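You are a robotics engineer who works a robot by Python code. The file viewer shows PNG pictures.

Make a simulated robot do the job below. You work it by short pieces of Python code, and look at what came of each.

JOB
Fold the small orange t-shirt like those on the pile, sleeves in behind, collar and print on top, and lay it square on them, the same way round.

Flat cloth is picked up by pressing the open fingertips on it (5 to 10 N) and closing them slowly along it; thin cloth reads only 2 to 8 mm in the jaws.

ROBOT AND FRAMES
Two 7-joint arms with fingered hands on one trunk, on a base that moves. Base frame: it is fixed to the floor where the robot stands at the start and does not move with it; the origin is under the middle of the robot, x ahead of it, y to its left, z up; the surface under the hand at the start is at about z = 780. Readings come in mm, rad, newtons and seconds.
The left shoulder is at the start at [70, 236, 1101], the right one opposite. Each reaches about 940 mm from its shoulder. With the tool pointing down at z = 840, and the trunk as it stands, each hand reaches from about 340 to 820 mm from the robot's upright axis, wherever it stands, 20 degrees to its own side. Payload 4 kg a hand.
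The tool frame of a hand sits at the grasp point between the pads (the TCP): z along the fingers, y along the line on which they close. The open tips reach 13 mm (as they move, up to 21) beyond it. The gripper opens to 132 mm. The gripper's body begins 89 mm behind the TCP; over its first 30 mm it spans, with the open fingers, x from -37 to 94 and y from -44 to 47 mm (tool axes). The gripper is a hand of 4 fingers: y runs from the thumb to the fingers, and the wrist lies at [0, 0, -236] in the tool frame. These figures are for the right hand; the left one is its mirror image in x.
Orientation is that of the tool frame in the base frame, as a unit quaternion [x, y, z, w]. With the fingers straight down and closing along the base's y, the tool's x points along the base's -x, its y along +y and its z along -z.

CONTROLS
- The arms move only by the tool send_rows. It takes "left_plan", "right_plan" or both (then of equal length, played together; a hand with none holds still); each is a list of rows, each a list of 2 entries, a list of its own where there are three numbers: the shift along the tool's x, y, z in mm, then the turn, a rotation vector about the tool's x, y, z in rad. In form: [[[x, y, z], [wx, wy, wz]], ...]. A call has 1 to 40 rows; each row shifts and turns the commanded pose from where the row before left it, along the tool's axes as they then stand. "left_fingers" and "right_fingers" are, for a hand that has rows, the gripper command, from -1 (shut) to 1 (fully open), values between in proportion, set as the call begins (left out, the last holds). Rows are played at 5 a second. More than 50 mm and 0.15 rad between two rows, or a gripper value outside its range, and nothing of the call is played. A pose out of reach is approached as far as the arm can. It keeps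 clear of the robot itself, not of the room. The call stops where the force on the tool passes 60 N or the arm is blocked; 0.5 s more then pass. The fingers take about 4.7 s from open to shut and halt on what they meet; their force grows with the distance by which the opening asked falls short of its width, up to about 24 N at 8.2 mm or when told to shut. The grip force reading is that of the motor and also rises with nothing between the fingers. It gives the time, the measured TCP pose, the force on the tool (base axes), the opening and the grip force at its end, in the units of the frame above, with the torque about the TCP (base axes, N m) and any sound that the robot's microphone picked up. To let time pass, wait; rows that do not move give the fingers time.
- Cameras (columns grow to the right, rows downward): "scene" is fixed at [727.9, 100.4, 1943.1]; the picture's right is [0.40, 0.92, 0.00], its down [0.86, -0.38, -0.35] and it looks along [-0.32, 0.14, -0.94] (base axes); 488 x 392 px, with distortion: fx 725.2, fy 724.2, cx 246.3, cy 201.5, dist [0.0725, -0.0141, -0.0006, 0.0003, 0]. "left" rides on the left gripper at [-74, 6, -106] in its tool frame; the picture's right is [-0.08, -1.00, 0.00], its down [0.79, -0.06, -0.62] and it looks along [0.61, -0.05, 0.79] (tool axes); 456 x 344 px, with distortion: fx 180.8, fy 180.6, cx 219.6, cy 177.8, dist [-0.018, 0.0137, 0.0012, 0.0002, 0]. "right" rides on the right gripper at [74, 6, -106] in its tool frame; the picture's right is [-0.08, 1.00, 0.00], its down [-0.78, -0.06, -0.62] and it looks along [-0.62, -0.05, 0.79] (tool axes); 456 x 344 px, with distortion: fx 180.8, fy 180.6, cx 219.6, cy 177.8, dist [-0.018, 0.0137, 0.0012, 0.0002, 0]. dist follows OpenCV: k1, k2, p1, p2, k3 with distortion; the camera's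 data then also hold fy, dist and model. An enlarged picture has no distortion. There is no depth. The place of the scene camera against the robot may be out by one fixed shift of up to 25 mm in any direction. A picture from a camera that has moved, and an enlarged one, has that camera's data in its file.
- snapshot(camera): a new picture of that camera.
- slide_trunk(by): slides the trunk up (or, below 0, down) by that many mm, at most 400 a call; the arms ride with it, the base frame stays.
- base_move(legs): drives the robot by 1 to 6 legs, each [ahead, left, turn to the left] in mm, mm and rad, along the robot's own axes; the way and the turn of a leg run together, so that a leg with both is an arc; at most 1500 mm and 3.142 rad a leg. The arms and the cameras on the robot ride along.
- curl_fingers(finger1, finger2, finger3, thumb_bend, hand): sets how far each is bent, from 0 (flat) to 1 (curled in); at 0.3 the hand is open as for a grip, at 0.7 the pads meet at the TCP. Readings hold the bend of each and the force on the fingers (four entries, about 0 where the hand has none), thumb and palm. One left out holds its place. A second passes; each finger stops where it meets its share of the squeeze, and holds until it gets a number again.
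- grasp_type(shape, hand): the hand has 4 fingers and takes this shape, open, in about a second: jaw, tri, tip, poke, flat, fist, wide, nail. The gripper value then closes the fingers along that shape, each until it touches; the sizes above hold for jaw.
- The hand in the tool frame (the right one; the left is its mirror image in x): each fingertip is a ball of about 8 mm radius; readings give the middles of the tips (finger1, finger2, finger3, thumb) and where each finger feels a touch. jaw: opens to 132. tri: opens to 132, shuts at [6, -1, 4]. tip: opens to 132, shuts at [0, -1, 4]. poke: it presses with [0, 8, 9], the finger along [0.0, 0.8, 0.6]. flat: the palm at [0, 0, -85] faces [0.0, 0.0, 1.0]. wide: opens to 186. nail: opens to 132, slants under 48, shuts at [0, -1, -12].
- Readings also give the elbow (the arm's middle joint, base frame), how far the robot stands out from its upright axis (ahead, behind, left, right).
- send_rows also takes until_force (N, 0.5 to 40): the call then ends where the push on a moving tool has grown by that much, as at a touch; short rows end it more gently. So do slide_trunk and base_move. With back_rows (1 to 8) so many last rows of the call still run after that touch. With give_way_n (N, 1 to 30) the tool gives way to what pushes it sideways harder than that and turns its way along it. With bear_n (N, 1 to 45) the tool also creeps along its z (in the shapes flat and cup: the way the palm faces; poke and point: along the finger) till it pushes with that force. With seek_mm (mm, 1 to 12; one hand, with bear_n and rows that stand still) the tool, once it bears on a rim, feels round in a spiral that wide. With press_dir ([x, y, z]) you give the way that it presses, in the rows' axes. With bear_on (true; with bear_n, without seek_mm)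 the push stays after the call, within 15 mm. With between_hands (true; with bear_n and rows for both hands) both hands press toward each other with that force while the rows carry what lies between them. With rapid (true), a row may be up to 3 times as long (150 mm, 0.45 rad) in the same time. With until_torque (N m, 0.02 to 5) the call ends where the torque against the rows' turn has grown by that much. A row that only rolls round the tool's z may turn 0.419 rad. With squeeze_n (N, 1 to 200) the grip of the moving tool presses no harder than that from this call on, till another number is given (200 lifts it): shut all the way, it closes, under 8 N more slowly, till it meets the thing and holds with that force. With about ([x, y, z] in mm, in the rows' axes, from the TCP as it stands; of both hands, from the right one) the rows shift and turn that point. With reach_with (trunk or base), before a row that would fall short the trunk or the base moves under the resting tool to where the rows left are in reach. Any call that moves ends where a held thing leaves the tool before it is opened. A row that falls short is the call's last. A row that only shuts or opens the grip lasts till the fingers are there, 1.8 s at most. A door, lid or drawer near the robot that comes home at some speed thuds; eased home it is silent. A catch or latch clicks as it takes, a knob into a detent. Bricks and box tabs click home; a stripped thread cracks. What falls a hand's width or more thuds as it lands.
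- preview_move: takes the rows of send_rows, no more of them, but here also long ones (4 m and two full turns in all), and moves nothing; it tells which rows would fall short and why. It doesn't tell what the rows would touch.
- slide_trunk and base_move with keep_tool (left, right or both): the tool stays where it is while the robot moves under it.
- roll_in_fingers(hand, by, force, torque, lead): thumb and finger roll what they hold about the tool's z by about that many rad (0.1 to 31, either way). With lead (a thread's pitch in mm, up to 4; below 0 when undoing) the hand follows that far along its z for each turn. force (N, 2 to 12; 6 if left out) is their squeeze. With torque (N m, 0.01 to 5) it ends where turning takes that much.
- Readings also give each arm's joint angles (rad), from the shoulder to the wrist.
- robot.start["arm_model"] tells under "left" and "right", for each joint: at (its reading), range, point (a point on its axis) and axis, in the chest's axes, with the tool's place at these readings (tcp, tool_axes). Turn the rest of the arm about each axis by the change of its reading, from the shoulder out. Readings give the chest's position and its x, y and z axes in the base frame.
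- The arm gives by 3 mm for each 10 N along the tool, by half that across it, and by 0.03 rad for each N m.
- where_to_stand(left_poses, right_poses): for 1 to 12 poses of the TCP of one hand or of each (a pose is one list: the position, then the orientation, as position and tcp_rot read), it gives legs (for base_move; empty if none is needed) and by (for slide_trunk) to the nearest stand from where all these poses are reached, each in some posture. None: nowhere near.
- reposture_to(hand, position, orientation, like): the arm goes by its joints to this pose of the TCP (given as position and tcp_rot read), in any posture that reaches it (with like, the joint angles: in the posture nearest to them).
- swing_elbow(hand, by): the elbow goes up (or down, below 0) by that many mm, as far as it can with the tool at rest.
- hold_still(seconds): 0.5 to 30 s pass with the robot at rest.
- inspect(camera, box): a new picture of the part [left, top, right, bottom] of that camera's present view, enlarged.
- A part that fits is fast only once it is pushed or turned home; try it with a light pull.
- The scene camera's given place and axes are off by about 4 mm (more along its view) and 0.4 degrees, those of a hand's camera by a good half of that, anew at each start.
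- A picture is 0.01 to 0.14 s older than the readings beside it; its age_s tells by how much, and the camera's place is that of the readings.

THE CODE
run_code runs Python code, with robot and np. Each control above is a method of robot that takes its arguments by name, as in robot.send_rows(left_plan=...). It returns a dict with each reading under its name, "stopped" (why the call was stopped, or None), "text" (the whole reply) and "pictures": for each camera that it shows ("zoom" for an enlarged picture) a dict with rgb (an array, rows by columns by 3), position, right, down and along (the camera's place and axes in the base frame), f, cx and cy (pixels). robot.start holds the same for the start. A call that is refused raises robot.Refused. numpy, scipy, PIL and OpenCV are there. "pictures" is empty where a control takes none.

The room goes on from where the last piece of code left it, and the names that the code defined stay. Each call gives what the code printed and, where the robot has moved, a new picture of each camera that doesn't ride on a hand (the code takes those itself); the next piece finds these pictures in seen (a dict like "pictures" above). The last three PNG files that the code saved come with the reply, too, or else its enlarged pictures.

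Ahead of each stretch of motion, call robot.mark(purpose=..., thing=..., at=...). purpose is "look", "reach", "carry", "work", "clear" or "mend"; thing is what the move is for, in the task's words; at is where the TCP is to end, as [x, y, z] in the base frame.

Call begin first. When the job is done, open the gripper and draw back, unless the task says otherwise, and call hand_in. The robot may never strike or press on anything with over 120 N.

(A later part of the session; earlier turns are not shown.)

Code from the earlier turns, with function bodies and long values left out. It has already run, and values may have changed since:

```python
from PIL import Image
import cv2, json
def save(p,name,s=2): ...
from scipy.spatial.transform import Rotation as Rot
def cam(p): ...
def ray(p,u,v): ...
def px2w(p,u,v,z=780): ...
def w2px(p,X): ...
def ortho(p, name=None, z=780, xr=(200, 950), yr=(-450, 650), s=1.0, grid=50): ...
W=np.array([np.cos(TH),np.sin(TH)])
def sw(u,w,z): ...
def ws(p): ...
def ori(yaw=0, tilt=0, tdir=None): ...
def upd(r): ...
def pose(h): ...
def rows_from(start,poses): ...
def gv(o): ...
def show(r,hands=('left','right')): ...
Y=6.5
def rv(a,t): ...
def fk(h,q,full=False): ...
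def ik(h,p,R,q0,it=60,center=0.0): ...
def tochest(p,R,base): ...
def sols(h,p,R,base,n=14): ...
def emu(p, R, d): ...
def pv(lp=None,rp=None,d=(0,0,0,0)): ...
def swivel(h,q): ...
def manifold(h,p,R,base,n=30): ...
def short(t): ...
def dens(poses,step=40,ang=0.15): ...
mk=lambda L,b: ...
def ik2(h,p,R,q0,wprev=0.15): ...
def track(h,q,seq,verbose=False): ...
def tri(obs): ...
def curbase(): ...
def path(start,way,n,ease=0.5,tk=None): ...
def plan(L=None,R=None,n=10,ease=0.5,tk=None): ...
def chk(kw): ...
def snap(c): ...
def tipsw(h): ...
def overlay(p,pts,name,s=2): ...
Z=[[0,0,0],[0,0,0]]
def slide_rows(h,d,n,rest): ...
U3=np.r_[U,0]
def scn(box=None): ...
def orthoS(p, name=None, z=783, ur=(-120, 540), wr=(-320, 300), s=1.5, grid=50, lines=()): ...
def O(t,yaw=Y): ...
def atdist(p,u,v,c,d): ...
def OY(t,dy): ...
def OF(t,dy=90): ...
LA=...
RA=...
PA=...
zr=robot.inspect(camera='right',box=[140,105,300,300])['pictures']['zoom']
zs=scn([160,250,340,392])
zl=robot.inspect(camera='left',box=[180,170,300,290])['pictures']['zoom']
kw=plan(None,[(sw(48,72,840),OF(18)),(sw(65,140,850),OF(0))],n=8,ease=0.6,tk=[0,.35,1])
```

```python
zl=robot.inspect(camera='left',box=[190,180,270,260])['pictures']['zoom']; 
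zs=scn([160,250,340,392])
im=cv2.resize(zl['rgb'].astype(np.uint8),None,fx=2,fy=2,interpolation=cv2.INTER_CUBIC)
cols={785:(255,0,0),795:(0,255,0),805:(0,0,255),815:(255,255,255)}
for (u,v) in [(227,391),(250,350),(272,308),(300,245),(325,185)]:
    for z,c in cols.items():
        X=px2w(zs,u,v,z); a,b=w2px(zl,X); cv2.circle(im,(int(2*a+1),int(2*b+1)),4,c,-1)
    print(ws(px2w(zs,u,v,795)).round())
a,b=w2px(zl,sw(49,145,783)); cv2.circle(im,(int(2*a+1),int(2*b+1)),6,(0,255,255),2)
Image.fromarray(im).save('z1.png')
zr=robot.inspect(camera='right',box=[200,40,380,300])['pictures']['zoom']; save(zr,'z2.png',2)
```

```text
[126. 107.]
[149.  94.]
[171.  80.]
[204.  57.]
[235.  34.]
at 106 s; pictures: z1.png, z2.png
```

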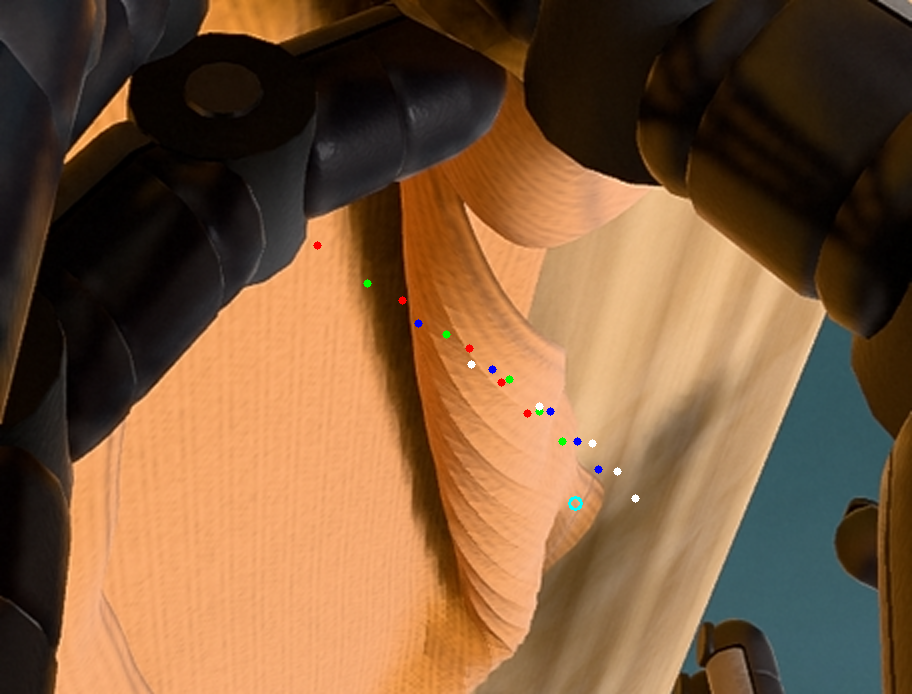

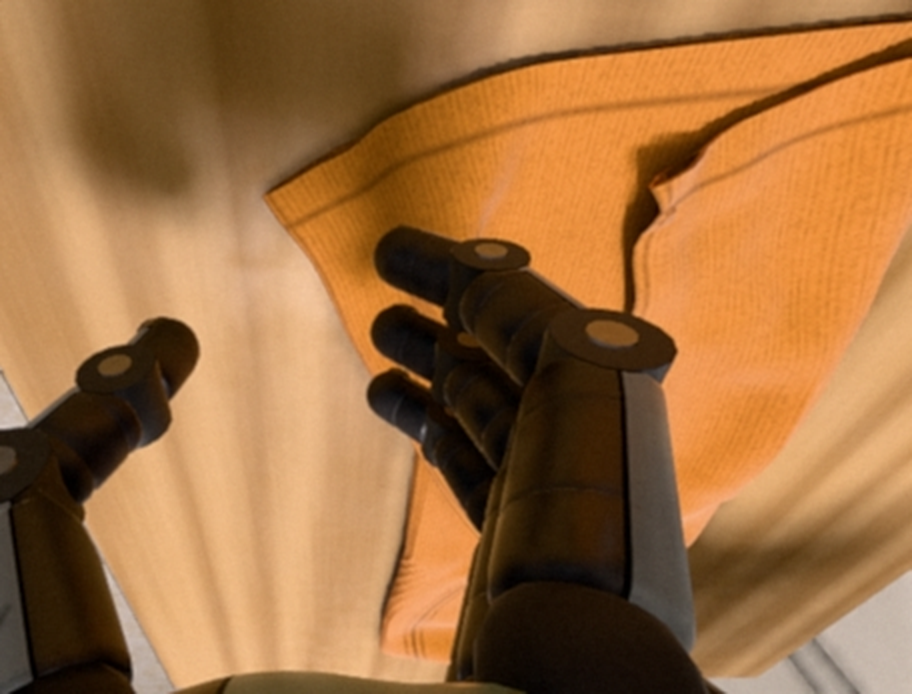

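```python
r=upd(robot.curl_fingers(finger1=0.02,finger2=0.02,finger3=0.02,hand='right'))
def TH_(u,w,z): return (sw(u,w-33.4,z+3.8),OF(0))
kw=plan(None,[TH_(120,150,835),TH_(135,132,793)],n=12,ease=0.6,tk=[0,.55,1])
if chk(kw):
    r=upd(robot.send_rows(**kw)); show(r,['right']); print(r['right_bend'],[(ws(x).round(),x[2].round()) for x in tipsw('right')])
    PA2=snap('right'); save(PA2,'pa.png'); zl=robot.inspect(camera='left',box=[190,180,300,290])['pictures']['zoom']; save(zl,'z1.png')
```

```text
right_plan max step 11.1 0.001
every row is in reach
t 110.1 stopped None
right pos [614.1, 156.6, 796.1] uw [135.3  99. ] F [0.0, 0.0, -0.1] w 116.2 g 0.0 ff [0.0, 0.0, 0.0, 0.0, 0.1, 0.1]
   tips [[22.5, 94.7, -6.8], [-0.2, 100.2, -10.9], [-23.2, 95.6, -8.6], [0.0, -34.9, 3.0]] q [1.306, 0.045, -2.026, 0.986, -1.044, 0.016, -0.623] elb [460.9, -36.0, 1255.1]
[0.1, 0.04, 0.09, 0.44] [(array([113.,   4.]), np.float64(803.0)), (array([135.,  -1.]), np.float64(807.0)), (array([158.,   3.]), np.float64(805.0)), (array([135., 134.]), np.float64(793.0))]
at 110 s; pictures: scene, pa.png, z1.png
```

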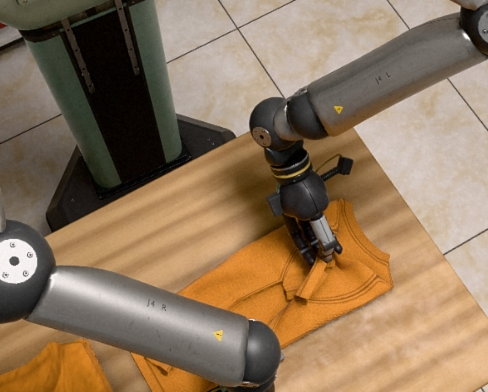

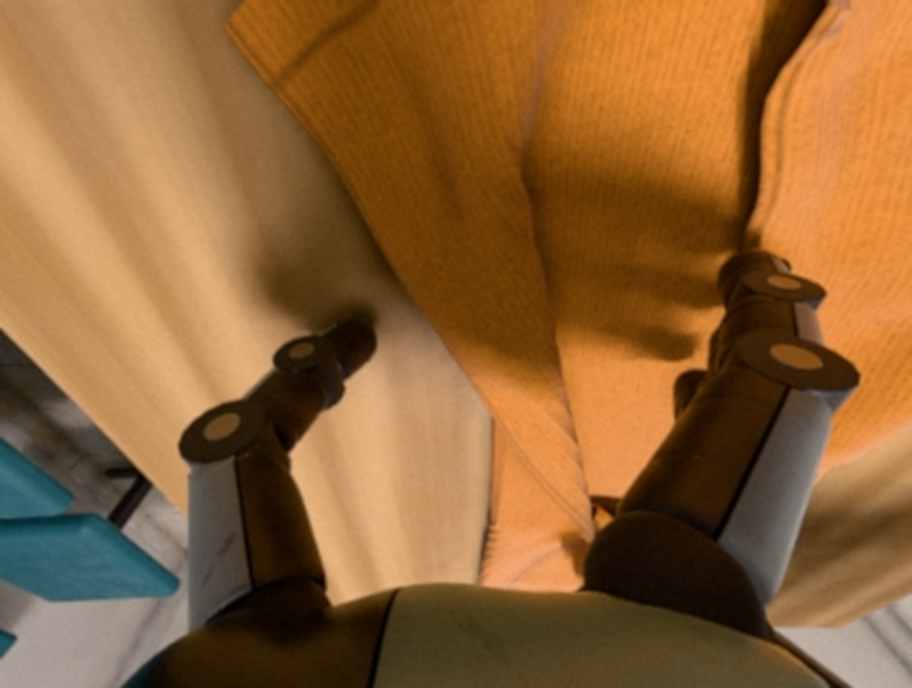

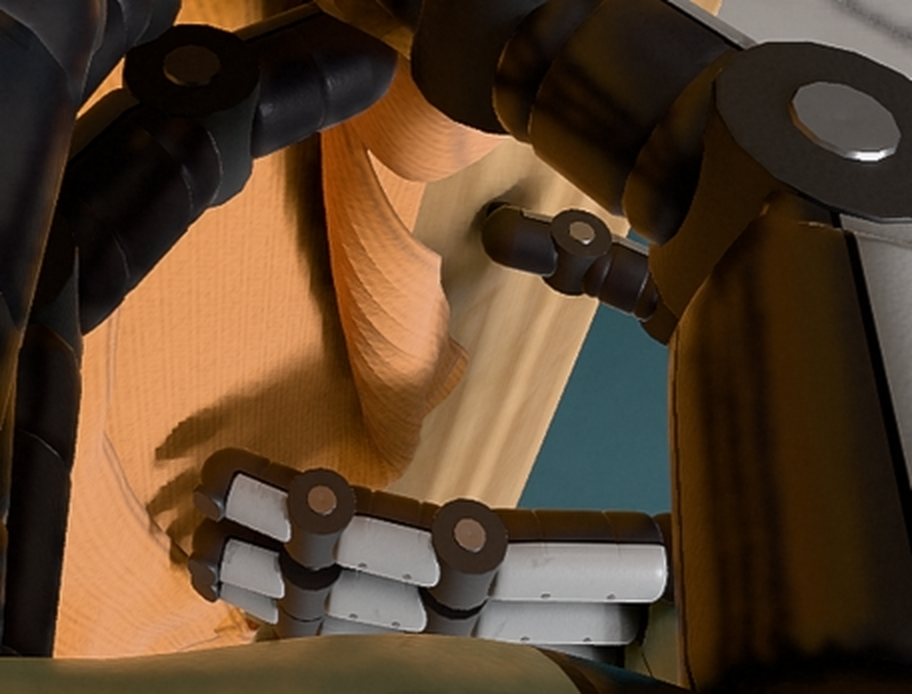

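```python
tb=np.array([0,-34.9,3.0])
def TH_(u,w,z,t=0,dy=90):
    R=OF(-t,dy); return (sw(u,w,z)-R.apply(tb),R)
RA=[TH_(134,122,793,5),TH_(131,100,794,6),TH_(122,78,801,5,93),TH_(100,56,803,4,98),TH_(68,38,803,3,104),TH_(42,20,804,2,108)]
robot.mark(purpose='work',thing='turn the far hem flap of the t-shirt over',at=list(map(float,RA[-1][0])))
kw=plan(None,RA,n=20,ease=0.3,tk=[0,.16,.32,.48,.65,.84,1])
if chk(kw):
    r=upd(robot.send_rows(**kw)); show(r,['right'])
    PA2=snap('right'); save(PA2,'pa.png'); zl=robot.inspect(camera='left',box=[170,180,290,300])['pictures']['zoom']; save(zl,'z1.png'); orthoS(scn(),'os.png')
```

```text
right_plan max step 11.8 0.031
every row is in reach
t 114.6 stopped None
right pos [513.9, 39.7, 808.2] uw [ 30.5 -13.7] F [0.0, -0.1, -0.2] w 123.8 g 0.0 ff [0.0, 0.1, 0.0, 0.1, 0.0, 0.0]
   tips [[22.9, 102.5, -11.5], [0.1, 102.0, -12.0], [-23.0, 101.8, -10.8], [0.4, -34.2, 3.5]] q [1.395, 0.464, -2.108, 1.635, -0.972, -0.166, -0.785] elb [451.1, -181.1, 1286.0]
at 115 s; pictures: scene, pa.png, z1.png, os.png
```

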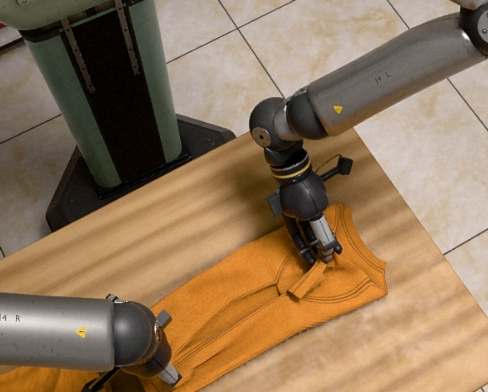

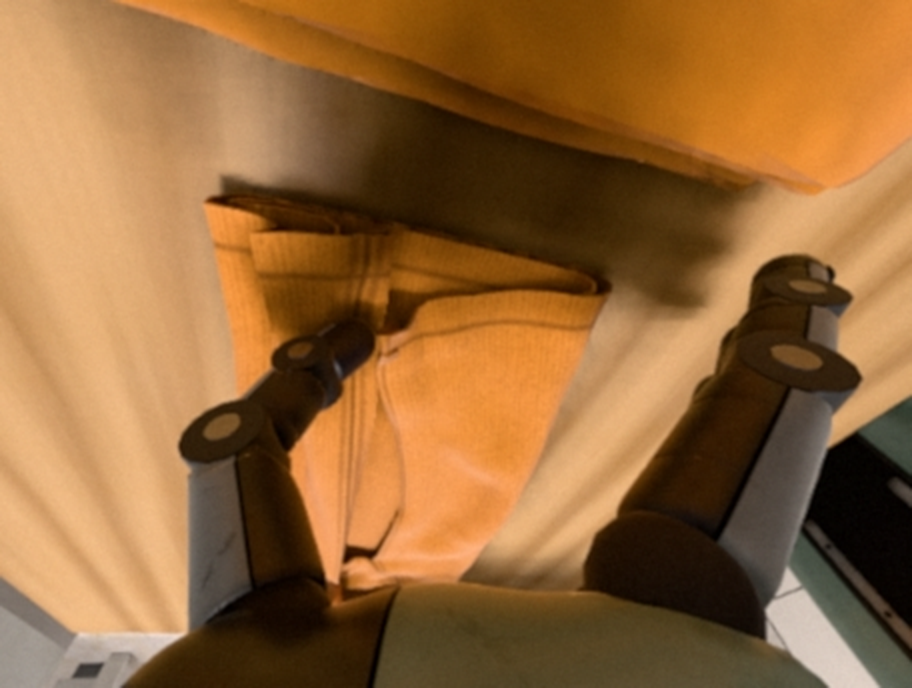

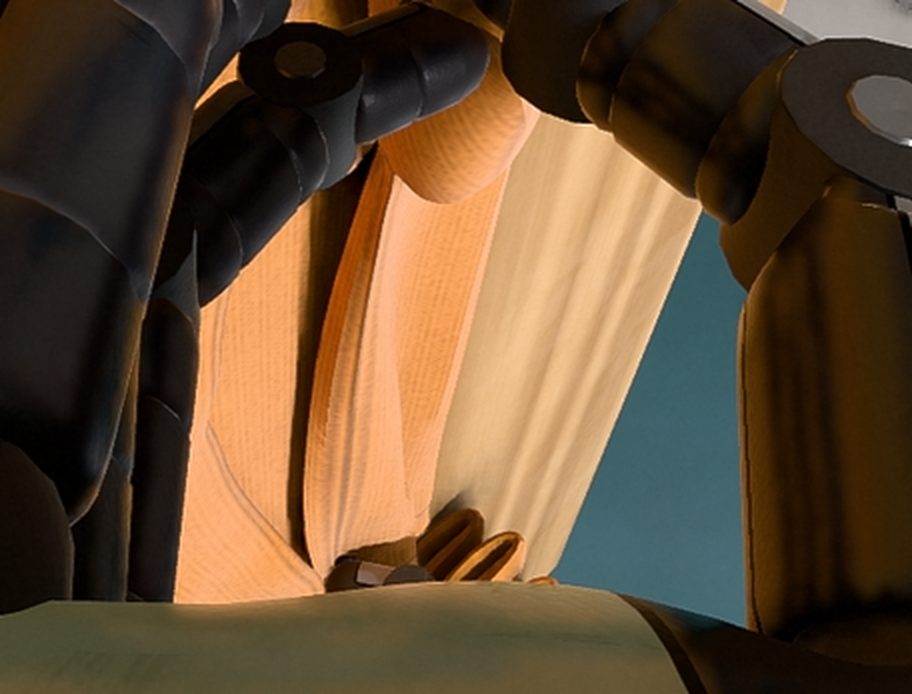

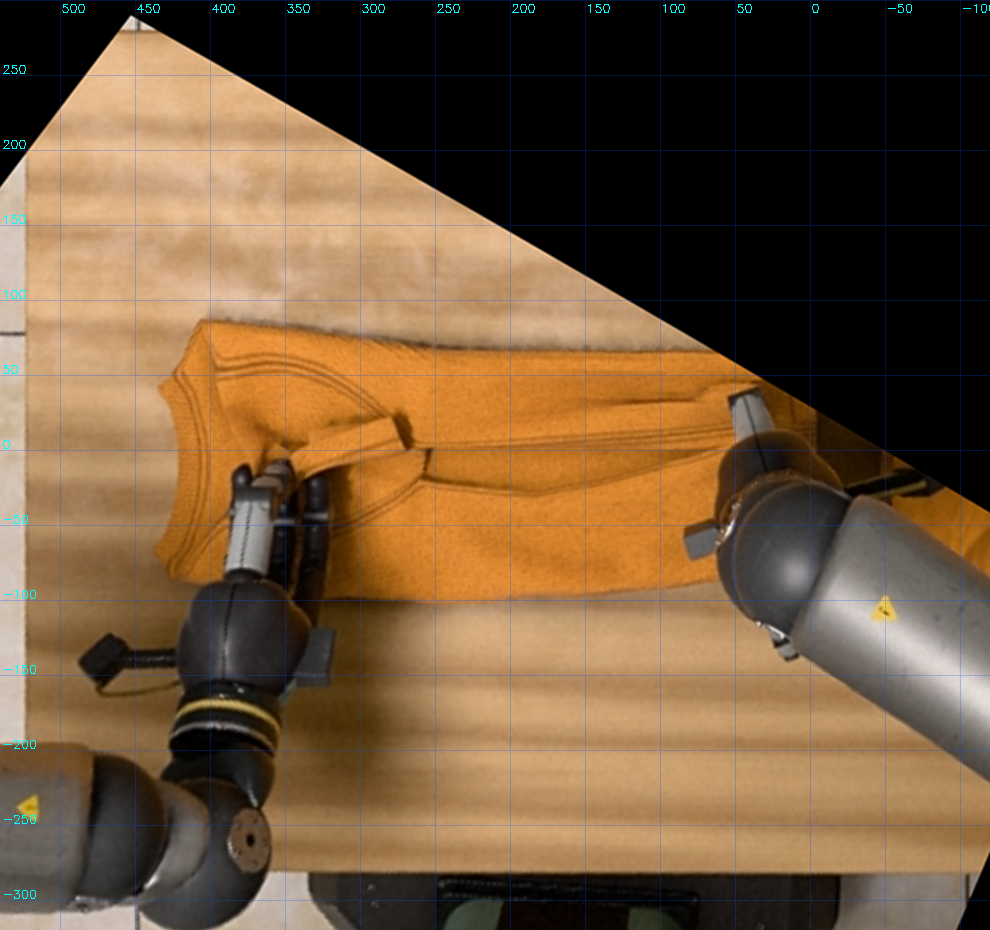

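```python
zr=robot.inspect(camera='right',box=[90,80,230,200])['pictures']['zoom']; save(zr,'z2.png',2)
zs=scn([130,250,310,392]); save(zs,'z3.png',2)
orthoS(PA2,'opa.png',z=790,ur=(-40,260),wr=(-130,130),s=3,grid=25);
```

```text
at 115 s; pictures: z2.png, z3.png, opa.png
```

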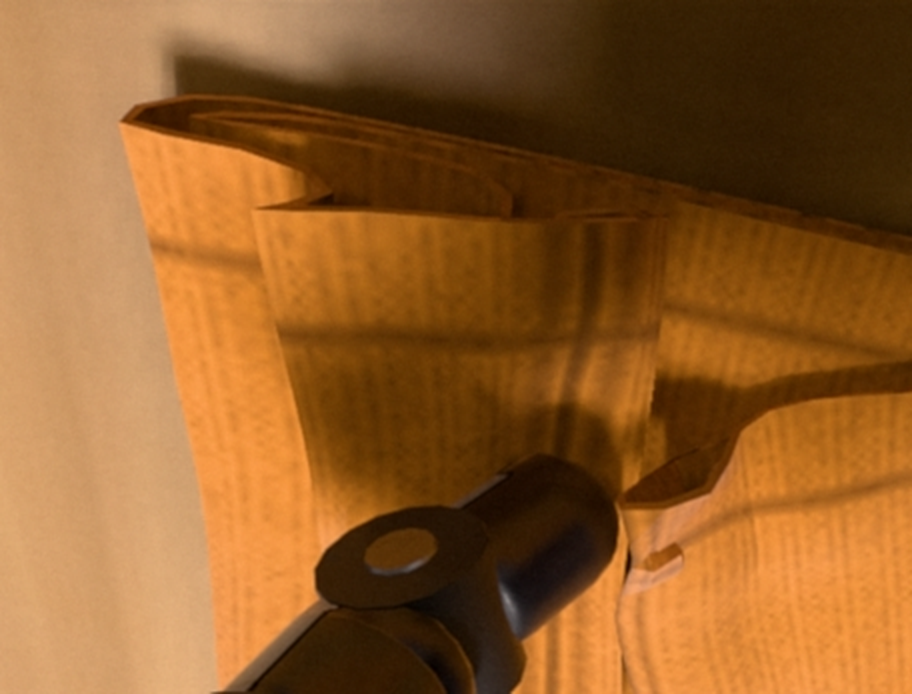

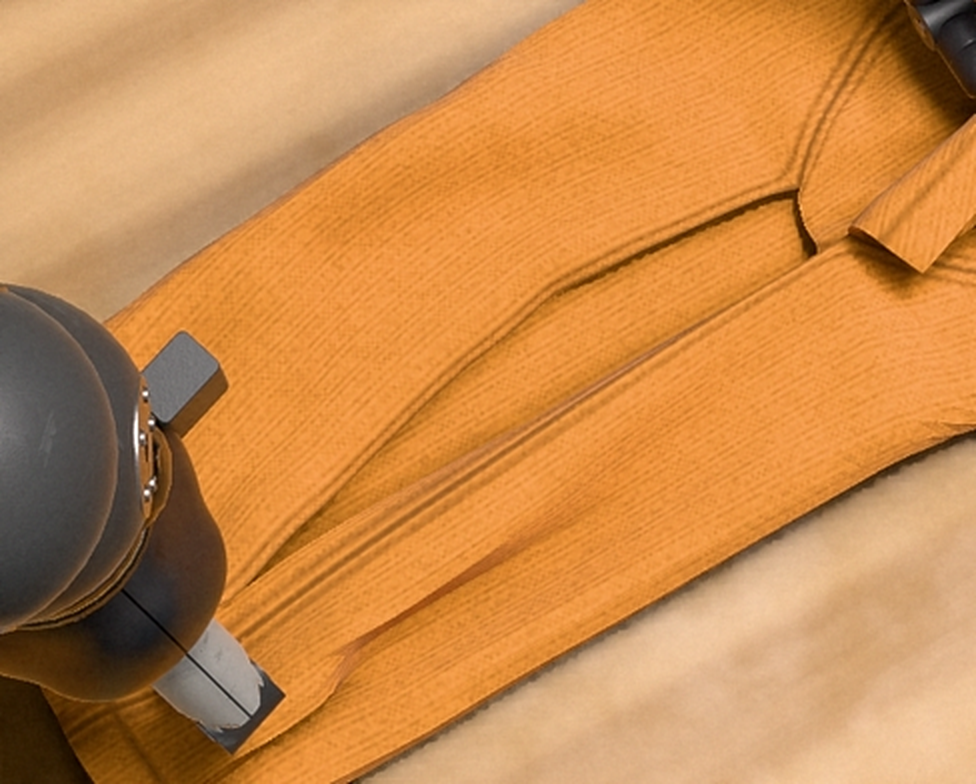

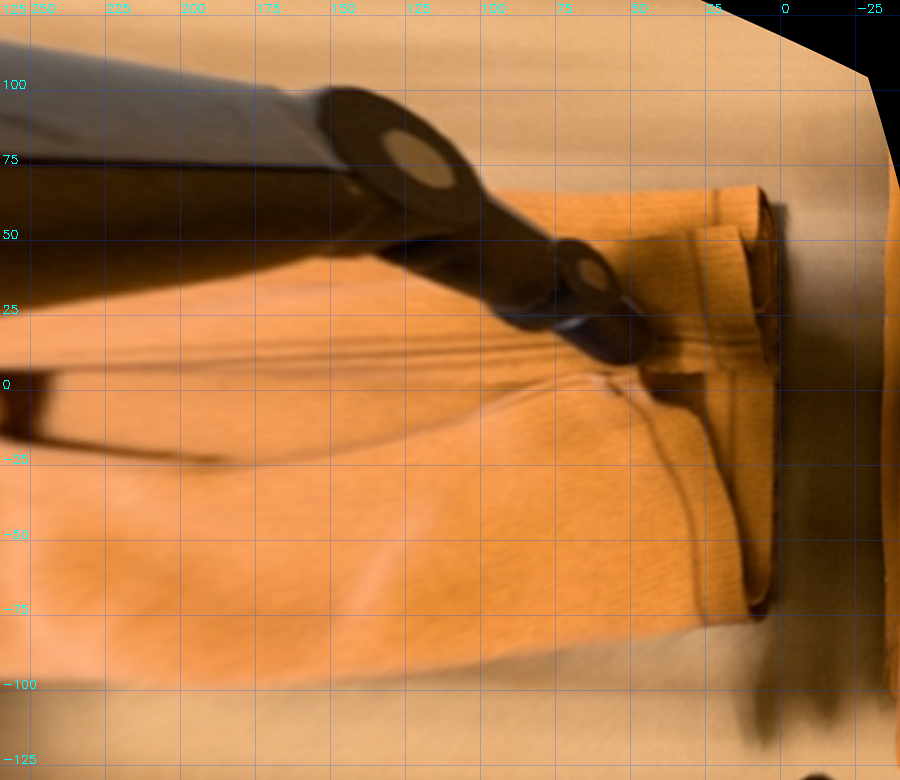

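```python
robot.mark(purpose='clear',thing='far sleeve of the t-shirt',at=list(map(float,sw(340,-120,880))))
pl,Rl=pose('left'); pr,Rr=pose('right')
LA=[(sw(347,-18,830),OF(36)),(sw(346,-30,826),OF(18)),(sw(344,-50,820),OF(4)),(sw(340,-105,818),OF(0)),(sw(338,-125,880),OF(0))]
RA=[(pr+[0,0,25],Rr),(sw(35,0,865),OF(0,115)),(sw(38,20,890),OF(0,125)),(sw(38,40,905),OF(0,140)),(sw(38,48,910),OF(0,150))]
kw=plan(LA,RA,n=22,ease=0.1,tk=[0,.17,.35,.52,.78,1])
if chk(kw):
    r=upd(robot.send_rows(**kw,left_fingers=gv(50),right_fingers=gv(52))); show(r)
    PB=snap('left'); PA=snap('right'); save(PB,'pb.png'); save(PA,'pa.png'); orthoS(scn(),'os.png')
```

```text
left_plan max step 17.2 0.081
right_plan max step 9.8 0.049
every row is in reach
t 119.7 stopped None
left pos [368.4, 332.7, 879.7] uw [ 338.  -125.1] F [0.3, 0.0, 0.0] w 49.9 g 0.0 ff [0.0, 0.0, 0.0, 0.1, 0.0, 0.0]
   tips [[-22.8, 34.0, 5.1], [-0.1, 33.0, 5.2], [23.4, 32.8, 5.6], [0.3, -35.5, 3.6]] q [1.36, 0.625, -1.965, 2.203, -1.244, -0.449, 0.033] elb [384.0, 599.1, 1284.0]
right pos [574.8, 54.8, 909.6] uw [38.6 48.5] F [0.1, 0.0, -0.5] w 52.5 g 0.0 ff [0.0, 0.1, 0.0, 0.0, 0.0, 0.0]
   tips [[22.5, 34.9, 5.4], [0.0, 32.9, 4.8], [-23.0, 33.9, 5.0], [-0.1, -35.9, 2.8]] q [1.653, 0.414, -2.138, 1.648, -1.035, 0.04, -1.454] elb [464.8, -164.0, 1369.0]
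at 120 s; pictures: scene, pb.png, pa.png, os.png
```

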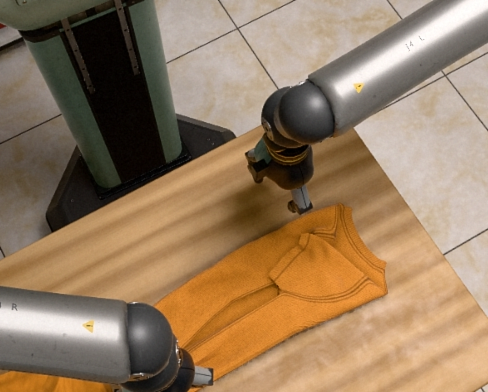

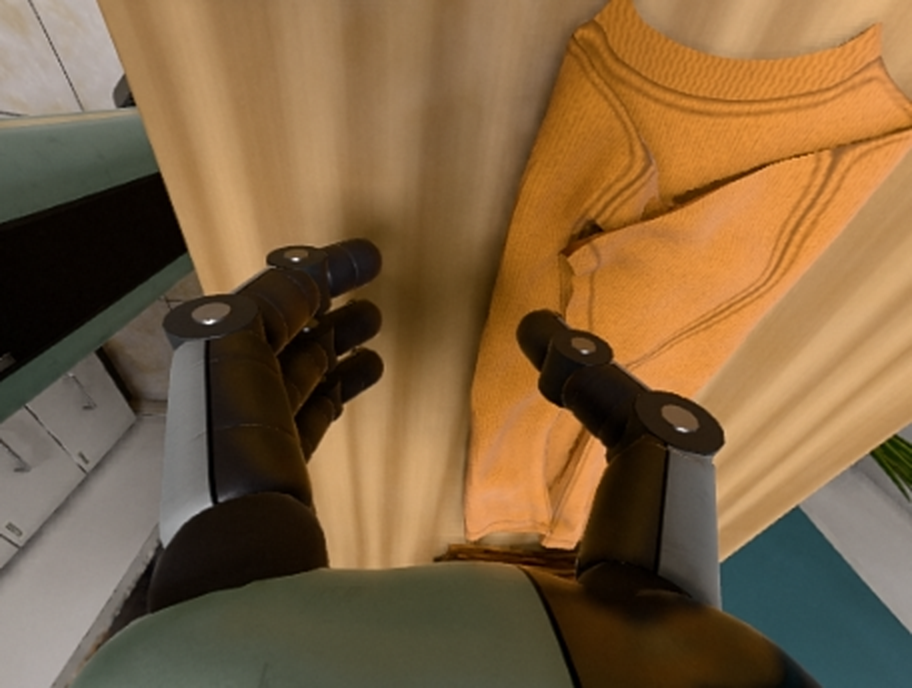

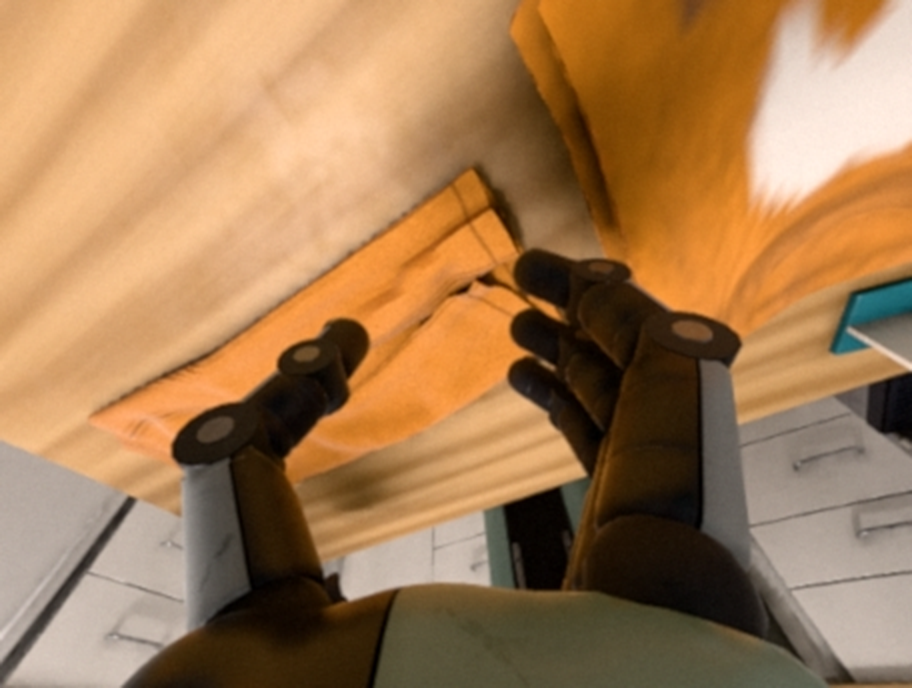

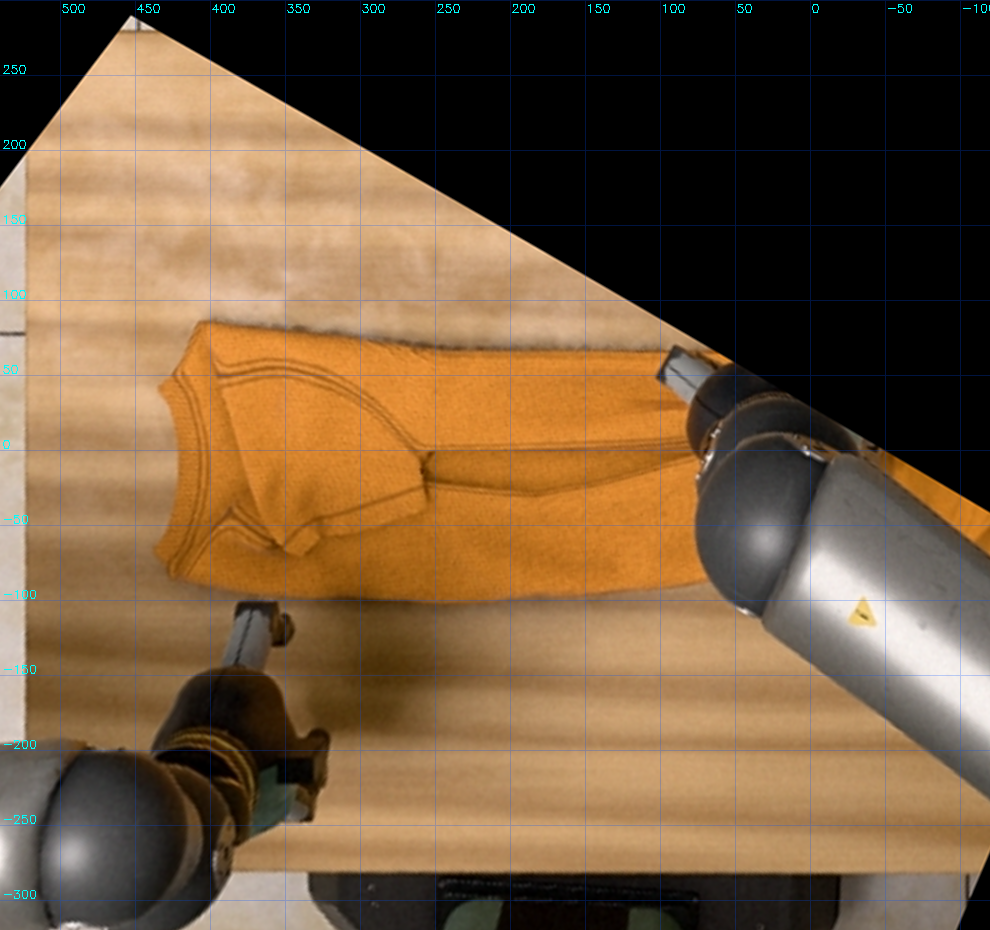

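```python
print('stand',[px2w(PA,u,v,785).round() for u,v in [(417,176),(425,146),(455,140)]])
zr=robot.inspect(camera='right',box=[370,120,456,220])['pictures']['zoom']; save(zr,'z2.png',1)
print('hem',[ws(px2w(PA,u,v,790)).round() for u,v in [(236,84),(246,104)]])
def OH(t,side,sp=4,dy=180):
    # t: wrist leans toward +u; side: +1 far hand, -1 near hand; wrists spread by sp degrees
    R=ori(Y+dy,sp,side*W)
    return Rot.from_rotvec(np.cross([0,0,1],U3)*np.radians(t))*R
def hemseq(side,w0,w1,tl):
    return [(sw(40,w0,860),OH(0,side)),(sw(40,w0,798),OH(0,side)),(sw(110,w0,880),OH(0,side)),(sw(215,(w0+w1)/2,940),OH(tl/2,side)),(sw(345,w1,828),OH(tl,side)),(sw(440,w1,822),OH(0,side)),(sw(378,w1,800),OH(0,side)),(sw(215,w1,1040),OH(0,side))]
for d in [(0,0,0,0),(0,0,0,-80),(0,0,0.3,0),(0,0,0.3,-80),(0,0,0.5,0),(-20,30,0.4,-50)]:
    print(d,short(pv(hemseq(-1,-55,-60,20),hemseq(1,43,40,20),d)))
```

```text
stand [array([ 332., -178.,  785.]), array([ 393., -181.,  785.]), array([ 385., -214.,  785.])]
hem [array([ 5., 63.]), array([ 7., 38.])]
(0, 0, 0, 0) right : row 4, 5, 6, 7, 8 (row 4: the arm would meet the other arm; short by 19.0 mm and 0.035 rad; ; )
(0, 0, 0, -80) right : row 5, 6, 7, 8 (row 5: the arm would meet the other arm; short by 143.0 mm and 0.157 rad; ; )
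(0, 0, 0.3, 0) left : row 1, 2, 3, 6 (row 1: the arm would meet the robot's body; short by 57.0 mm and 0.175 rad; ; ) | right : row 5, 6 (row 5: the arm would meet the other arm; short by 39.0 mm and 0.035 rad; ; )
(0, 0, 0.3, -80) left : row 1, 2, 3, 5 (row 1: joint 2, 5 at its end ; short by 48.0 mm and 0.14 rad; ; ) | right : row 5 (row 5: the arm would meet the other arm; short by 9.0 mm and 0.017 rad; ; )
(0, 0, 0.5, 0) left : row 1, 2, 3, 4 (row 1: the arm would meet the robot's body; short by 131.0 mm and 0.297 rad; ; )
(-20, 30, 0.4, -50) left : row 1, 2, 3, 5 (row 1: the arm would meet the robot's body; short by 125.0 mm and 0.297 rad; ; )
at 120 s; pictures: scene, z2.png
```

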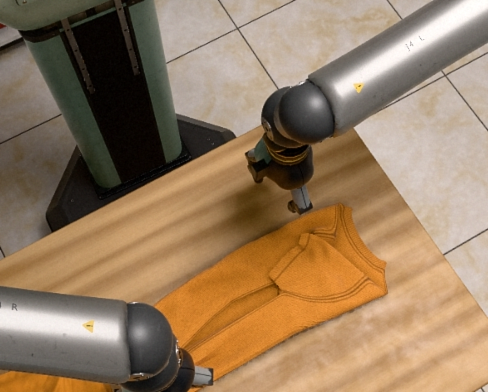

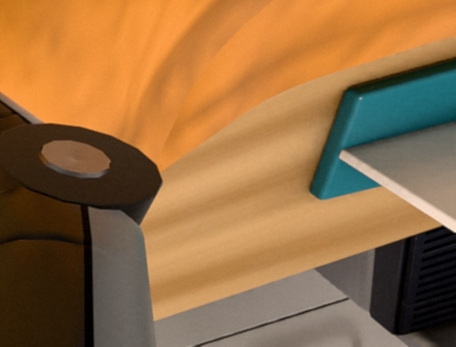

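```python
def hemseq(side,w0,w1,tl,sp0,sp1):
    return [(sw(40,w0,860),OH(0,side,sp0)),(sw(40,w0,798),OH(0,side,sp0)),(sw(110,w0,880),OH(0,side,(sp0+sp1)/2)),(sw(215,(w0+w1)/2,940),OH(tl/2,side,sp1)),(sw(345,w1,832),OH(tl,side,sp1)),(sw(435,w1,826),OH(0,side,sp1))]
for d in [(0,0,0,0),(0,0,0.15,0),(0,0,0.15,-60),(-40,40,0.1,0)]:
  for sl,sr,tl in [(15,5,10),(22,8,10),(28,0,10)]:
    print(d,sl,sr,short(pv(hemseq(-1,-55,-57,tl,4,sl),hemseq(1,43,43,tl,4,sr),d)))
```

```text
(0, 0, 0, 0) 15 5 right : row 5, 6 (row 5: joint 2, 5 at its end ; short by 78.0 mm and 0.035 rad; no clear posture reaches the last pose from here; it does with the base 0.0 mm ahead and 100.0 to the left and the trunk moved by -150.0; )
(0, 0, 0, 0) 22 8 right : row 5, 6 (row 5: joint 2, 5 at its end ; short by 86.0 mm and 0.052 rad; no clear posture reaches the last pose from here; it does with the base 0.0 mm ahead and 100.0 to the left and the trunk moved by -150.0; )
(0, 0, 0, 0) 28 0 right : row 5, 6 (row 5: joint 2 at its end ; short by 62.0 mm and 0.035 rad; no clear posture reaches the last pose from here; it does with the base 0.0 mm ahead and 100.0 to the left and the trunk moved by -150.0; it does with the tool turned by [0.524, 0.052, 0.0] rad about the base axes; )
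(0, 0, 0.15, 0) 15 5 left : row 1, 2 (row 1: the arm would meet the robot's body; short by 6.0 mm and 0.017 rad; ; ) | right : row 5, 6 (row 5: the arm would meet the robot's body; short by 24.0 mm and 0.017 rad; no clear posture reaches the last pose from here; it does with the base 71.0 mm ahead and 71.0 to the left; it does with the tool turned by [0.175, -0.192, -0.017] rad about the base axes; )
(0, 0, 0.15, 0) 22 8 left : row 1, 2 (row 1: the arm would meet the robot's body; short by 6.0 mm and 0.017 rad; ; ) | right : row 5, 6 (row 5: joint 2 at its end ; short by 32.0 mm and 0.017 rad; no clear posture reaches the last pose from here; it does with the base 71.0 mm ahead and 71.0 to the left; it does with the tool turned by [0.175, -0.192, -0.017] rad about the base axes; )
(0, 0, 0.15, 0) 28 0 left : row 1, 2 (row 1: the arm would meet the robot's body; short by 6.0 mm and 0.017 rad; ; ) | right : row 5, 6 (row 5: joint 2 at its end ; short by 11.0 mm and 0.0 rad; no clear posture reaches the last pose from here; it does with the base 0.0 mm ahead and 100.0 to the left; it does with the tool turned by [0.262, -0.017, 0.0] rad about the base axes; )
(0, 0, 0.15, -60) 15 5 left : row 2 (row 2: the arm would meet the robot's body; short by 31.0 mm and 0.0 rad; ; ) | right : row 5, 6 (row 5: joint 2 at its end ; short by 7.0 mm and 0.0 rad; no clear posture reaches the last pose from here; it does with the base 71.0 mm ahead and 71.0 to the left; it does with the tool turned by [0.262, -0.017, -0.017] rad about the base axes; )
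(0, 0, 0.15, -60) 22 8 left : row 2 (row 2: the arm would meet the robot's body; short by 31.0 mm and 0.0 rad; ; ) | right : row 5, 6 (row 5: joint 2 at its end ; short by 14.0 mm and 0.017 rad; no clear posture reaches the last pose from here; it does with the base 71.0 mm ahead and 71.0 to the left; it does with the tool turned by [0.262, -0.017, -0.035] rad about the base axes; )
(0, 0, 0.15, -60) 28 0 left : row 2 (row 2: the arm would meet the robot's body; short by 31.0 mm and 0.0 rad; ; ) | right : row 6 (row 6: the arm would meet the robot's body; short by 65.0 mm and 0.122 rad; no clear posture reaches the last pose from here; it does with the base 0.0 mm ahead and 100.0 to the left; it does with the tool turned by [0.262, -0.017, 0.0] rad about the base axes; )
(-40, 40, 0.1, 0) 15 5 left : row 1, 2, 3 (row 1: the arm would meet the robot's body; short by 37.0 mm and 0.14 rad; ; ) | right : row 5, 6 (row 5: joint 2 at its end ; short by 28.0 mm and 0.017 rad; no clear posture reaches the last pose from here; it does with the base 71.0 mm ahead and 71.0 to the left; it does with the tool turned by [0.192, -0.175, -0.017] rad about the base axes; )
(-40, 40, 0.1, 0) 22 8 left : row 1, 2, 3 (row 1: the arm would meet the robot's body; short by 37.0 mm and 0.14 rad; ; ) | right : row 5, 6 (row 5: joint 2 at its end ; short by 39.0 mm and 0.017 rad; no clear posture reaches the last pose from here; it does with the base 71.0 mm ahead and 71.0 to the left; it does with the tool turned by [0.192, -0.175, -0.017] rad about the base axes; )
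(-40, 40, 0.1, 0) 28 0 left : row 1, 2, 3 (row 1: the arm would meet the robot's body; short by 37.0 mm and 0.14 rad; ; ) | right : row 5, 6 (row 5: joint 2 at its end ; short by 11.0 mm and 0.0 rad; the last pose is in reach with the trunk moved by -200.0 mm; )
at 120 s; pictures: scene
```

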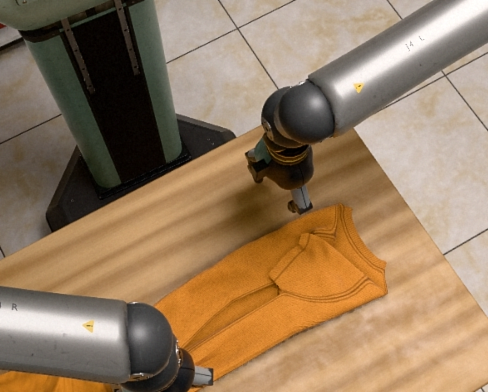

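```python
print(short(pv(hemseq(-1,-55,-57,15,4,12)[:4],hemseq(1,43,43,15,4,4)[:4])))
for d in [(0,0,0.3,0),(0,0,0.4,0),(0,0,0.35,-50)]:
  for sl,sr,tl in [(12,4,15),(12,2,25)]:
    fe=lambda side,w:[(sw(400,w,880),OH(0,side,4)),(sw(240,w,860),OH(0,side,4)),(sw(225,w,800),OH(0,side,4)),(sw(400,w,1050),OH(0,side,4))]
    print(d,sl,sr,tl,short(pv(hemseq(-1,-55,-57,tl,4,sl)[3:]+fe(-1,-75),hemseq(1,43,43,tl,4,sr)[3:]+fe(1,45),d)))
```

```text
every row is in reach
(0, 0, 0.3, 0) 12 4 15 every row is in reach
(0, 0, 0.3, 0) 12 2 25 right : row 2, 3 (row 2: joint 2, 5 at its end ; short by 33.0 mm and 0.052 rad; ; )
(0, 0, 0.4, 0) 12 4 15 every row is in reach
(0, 0, 0.4, 0) 12 2 25 right : row 2 (row 2: joint 2 at its end ; short by 7.0 mm and 0.017 rad; ; )
(0, 0, 0.35, -50) 12 4 15 every row is in reach
(0, 0, 0.35, -50) 12 2 25 right : row 2 (row 2: joint 2, 5 at its end ; short by 7.0 mm and 0.017 rad; ; )
at 120 s; pictures: scene
```

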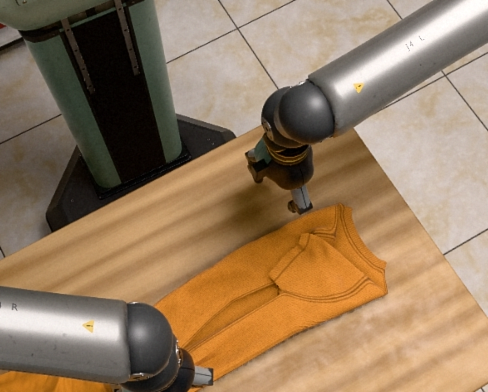

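```python
robot.mark(purpose='reach',thing='hem of the t-shirt',at=list(map(float,sw(46,-52,800))))
LA=[(sw(200,-100,885),OH(0,-1,2,135)),(sw(70,-58,865),OH(0,-1,4,175)),(sw(47,-52,822),OH(0,-1,4))]
RA=[(sw(42,48,890),OH(0,1,2,168)),(sw(46,43,855),OH(0,1,4,179)),(sw(47,41,822),OH(0,1,4))]
kw=plan(LA,RA,n=15,ease=0.4,tk=[0,.42,.82,1])
if chk(kw):
    r=upd(robot.send_rows(**kw,left_fingers=gv(55),right_fingers=gv(55))); show(r)
    PB=snap('left'); PA=snap('right')
    for h,p in (('left',PB),('right',PA)):
        g=tipsw(h); print([(ws(x).round(),x[2].round()) for x in g]); g[:,2]=788; overlay(p,list(g),h+'.png')
```

```text
left_plan max step 31.3 0.143
right_plan max step 10.8 0.058
every row is in reach
t 123.1 stopped None
left pos [473.1, 49.6, 822.0] uw [ 44.9 -53.2] F [0.2, -0.5, 0.1] w 54.4 g 0.2 ff [0.0, 0.0, 0.1, 0.1, 0.0, 0.0]
   tips [[-22.7, 34.9, 5.4], [-0.2, 34.7, 4.5], [23.3, 34.6, 5.4], [-0.2, -36.8, 3.1]] q [1.257, -0.253, -1.955, 1.21, -1.185, -0.25, 1.545] elb [420.1, 305.0, 1247.0]
right pos [567.0, 61.8, 822.0] uw [46.4 41.5] F [0.1, 0.0, -0.2] w 54.7 g 0.0 ff [0.1, 0.1, 0.1, 0.0, 0.0, 0.0]
   tips [[23.8, 35.4, 5.3], [-0.6, 34.8, 4.4], [-23.0, 35.0, 4.7], [-0.6, -37.4, 3.2]] q [1.501, 0.295, -2.236, 1.435, -0.908, 0.079, -2.033] elb [470.9, -126.1, 1316.0]
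[(array([ 10., -75.]), np.float64(815.0)), (array([ 10., -53.]), np.float64(817.0)), (array([ 10., -30.]), np.float64(818.0)), (array([ 82., -53.]), np.float64(819.0))]
[(array([11., 65.]), np.float64(815.0)), (array([12., 41.]), np.float64(817.0)), (array([11., 18.]), np.float64(819.0)), (array([84., 41.]), np.float64(819.0))]
at 123 s; pictures: scene, left.png, right.png
```

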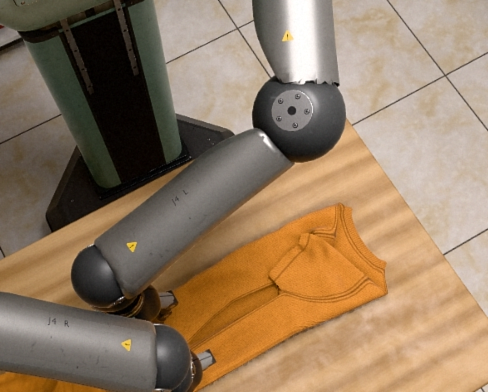

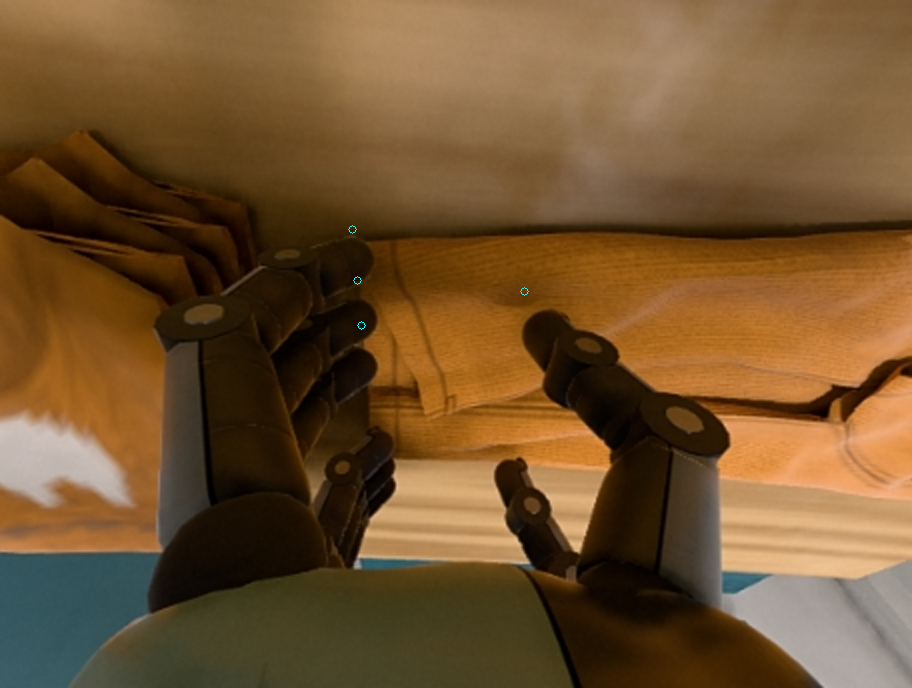

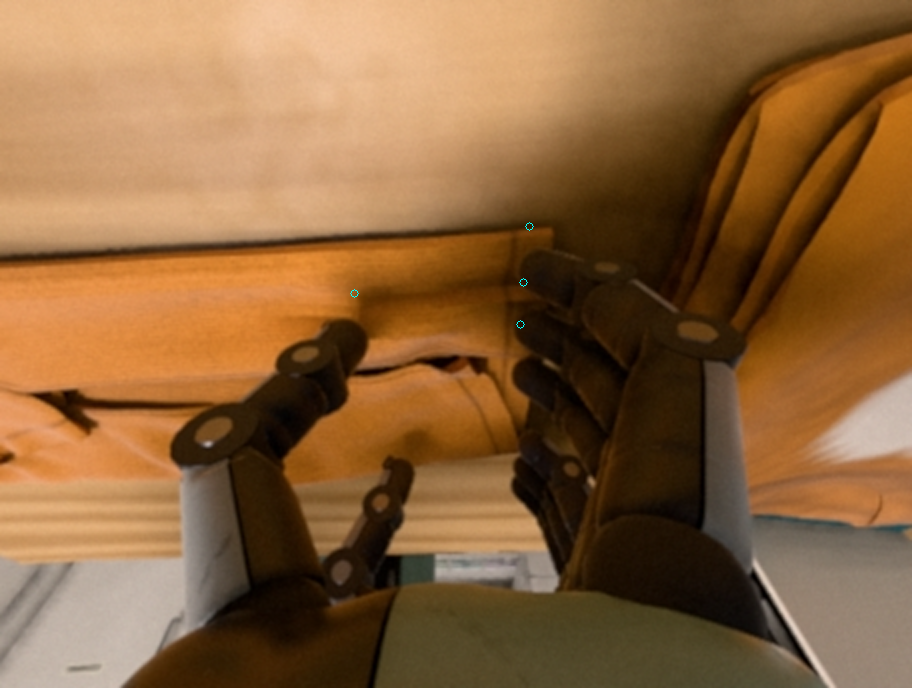

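```python
kw=plan([(sw(54,-63,808),OH(2,-1,3.5)),(sw(54,-63,801),OH(2,-1,3.5))],[(sw(49,50,808),OH(2,1,3.5)),(sw(49,50,801),OH(2,1,3.5))],n=5,ease=0,tk=[0,.6,1])
r=upd(robot.send_rows(**kw,until_force=3)); show(r)
r=upd(robot.send_rows(left_plan=[Z]*4,right_plan=[Z]*4,bear_n=9)); show(r)
r=upd(robot.send_rows(left_plan=slide_rows('left',26*U3,10,4),right_plan=slide_rows('right',26*U3,10,4),left_fingers=-1,right_fingers=-1,bear_n=9,squeeze_n=200)); show(r)
PB=snap('left'); PA=snap('right'); save(PB,'pb.png'); save(PA,'pa.png'); orthoS(scn(),'os.png');
```

```text
t 124.6 stopped None
left pos [462.7, 57.2, 800.7] uw [ 53.6 -62.6] F [0.2, 0.4, 1.8] w 54.7 g 0.0 ff [0.0, 0.0, 0.0, 0.1, 0.1, 0.0]
   tips [[-22.7, 34.9, 5.4], [-0.2, 34.7, 4.5], [23.3, 34.6, 5.4], [-0.2, -36.8, 3.1]] q [1.223, -0.195, -1.97, 1.269, -1.117, -0.293, 1.532] elb [420.1, 325.0, 1231.0]
right pos [575.1, 65.5, 801.5] uw [49.2 50. ] F [-0.1, 0.0, 0.5] w 54.7 g 0.0 ff [0.1, 0.1, 0.1, 0.0, 0.0, 0.1]
   tips [[23.8, 35.4, 5.3], [-0.6, 34.8, 4.4], [-23.0, 35.0, 4.7], [-0.6, -37.4, 3.2]] q [1.436, 0.246, -2.201, 1.33, -0.958, 0.051, -2.068] elb [469.9, -108.1, 1292.0]
t 125.9 stopped None
left pos [462.7, 57.3, 799.7] uw [ 53.7 -62.6] F [0.2, 0.1, 7.8] w 54.4 g 0.0 ff [0.0, 0.0, 0.0, 0.0, 0.0, 0.1]
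   tips [[-22.7, 34.9, 5.4], [-0.2, 34.7, 4.5], [23.3, 34.6, 5.4], [0.5, -37.1, 4.0]] q [1.22, -0.204, -1.972, 1.251, -1.119, -0.29, 1.527] elb [419.0, 322.1, 1230.1]
right pos [575.3, 65.6, 798.8] uw [49.2 50.2] F [-0.7, 0.1, 9.8] w 54.4 g 0.0 ff [0.0, 0.0, 0.1, 0.1, 0.1, 0.0]
   tips [[23.8, 35.4, 5.3], [-0.6, 34.8, 4.4], [-23.0, 35.1, 6.4], [0.1, -37.2, 3.8]] q [1.428, 0.243, -2.204, 1.314, -0.949, 0.052, -2.079] elb [470.1, -107.2, 1290.1]
t 129.5 stopped None
left pos [460.0, 82.7, 799.1] uw [ 79.3 -62.4] F [1.1, -1.3, 8.1] w 1.3 g 24.2 ff [0.1, 0.0, 0.0, 0.0, 0.1, 0.0]
   tips [[-22.6, -10.1, -0.7], [-0.1, 12.3, 4.7], [23.2, 2.6, 5.0], [0.3, -10.1, 1.5]] q [1.227, -0.117, -1.97, 1.358, -1.105, -0.325, 1.532] elb [425.0, 350.8, 1230.3]
right pos [572.0, 90.5, 798.8] uw [74.3 49.7] F [-0.9, -0.3, 6.7] w 0.0 g 24.1 ff [0.1, 0.0, 0.0, 0.0, 0.0, 0.1]
   tips [[23.1, -7.6, 1.0], [0.3, 15.9, 5.5], [-22.6, 4.2, 5.8], [0.1, -7.8, 3.3]] q [1.417, 0.183, -2.19, 1.285, -0.972, 0.056, -2.047] elb [470.7, -87.1, 1285.9]
at 130 s; pictures: scene, pb.png, pa.png, os.png
```

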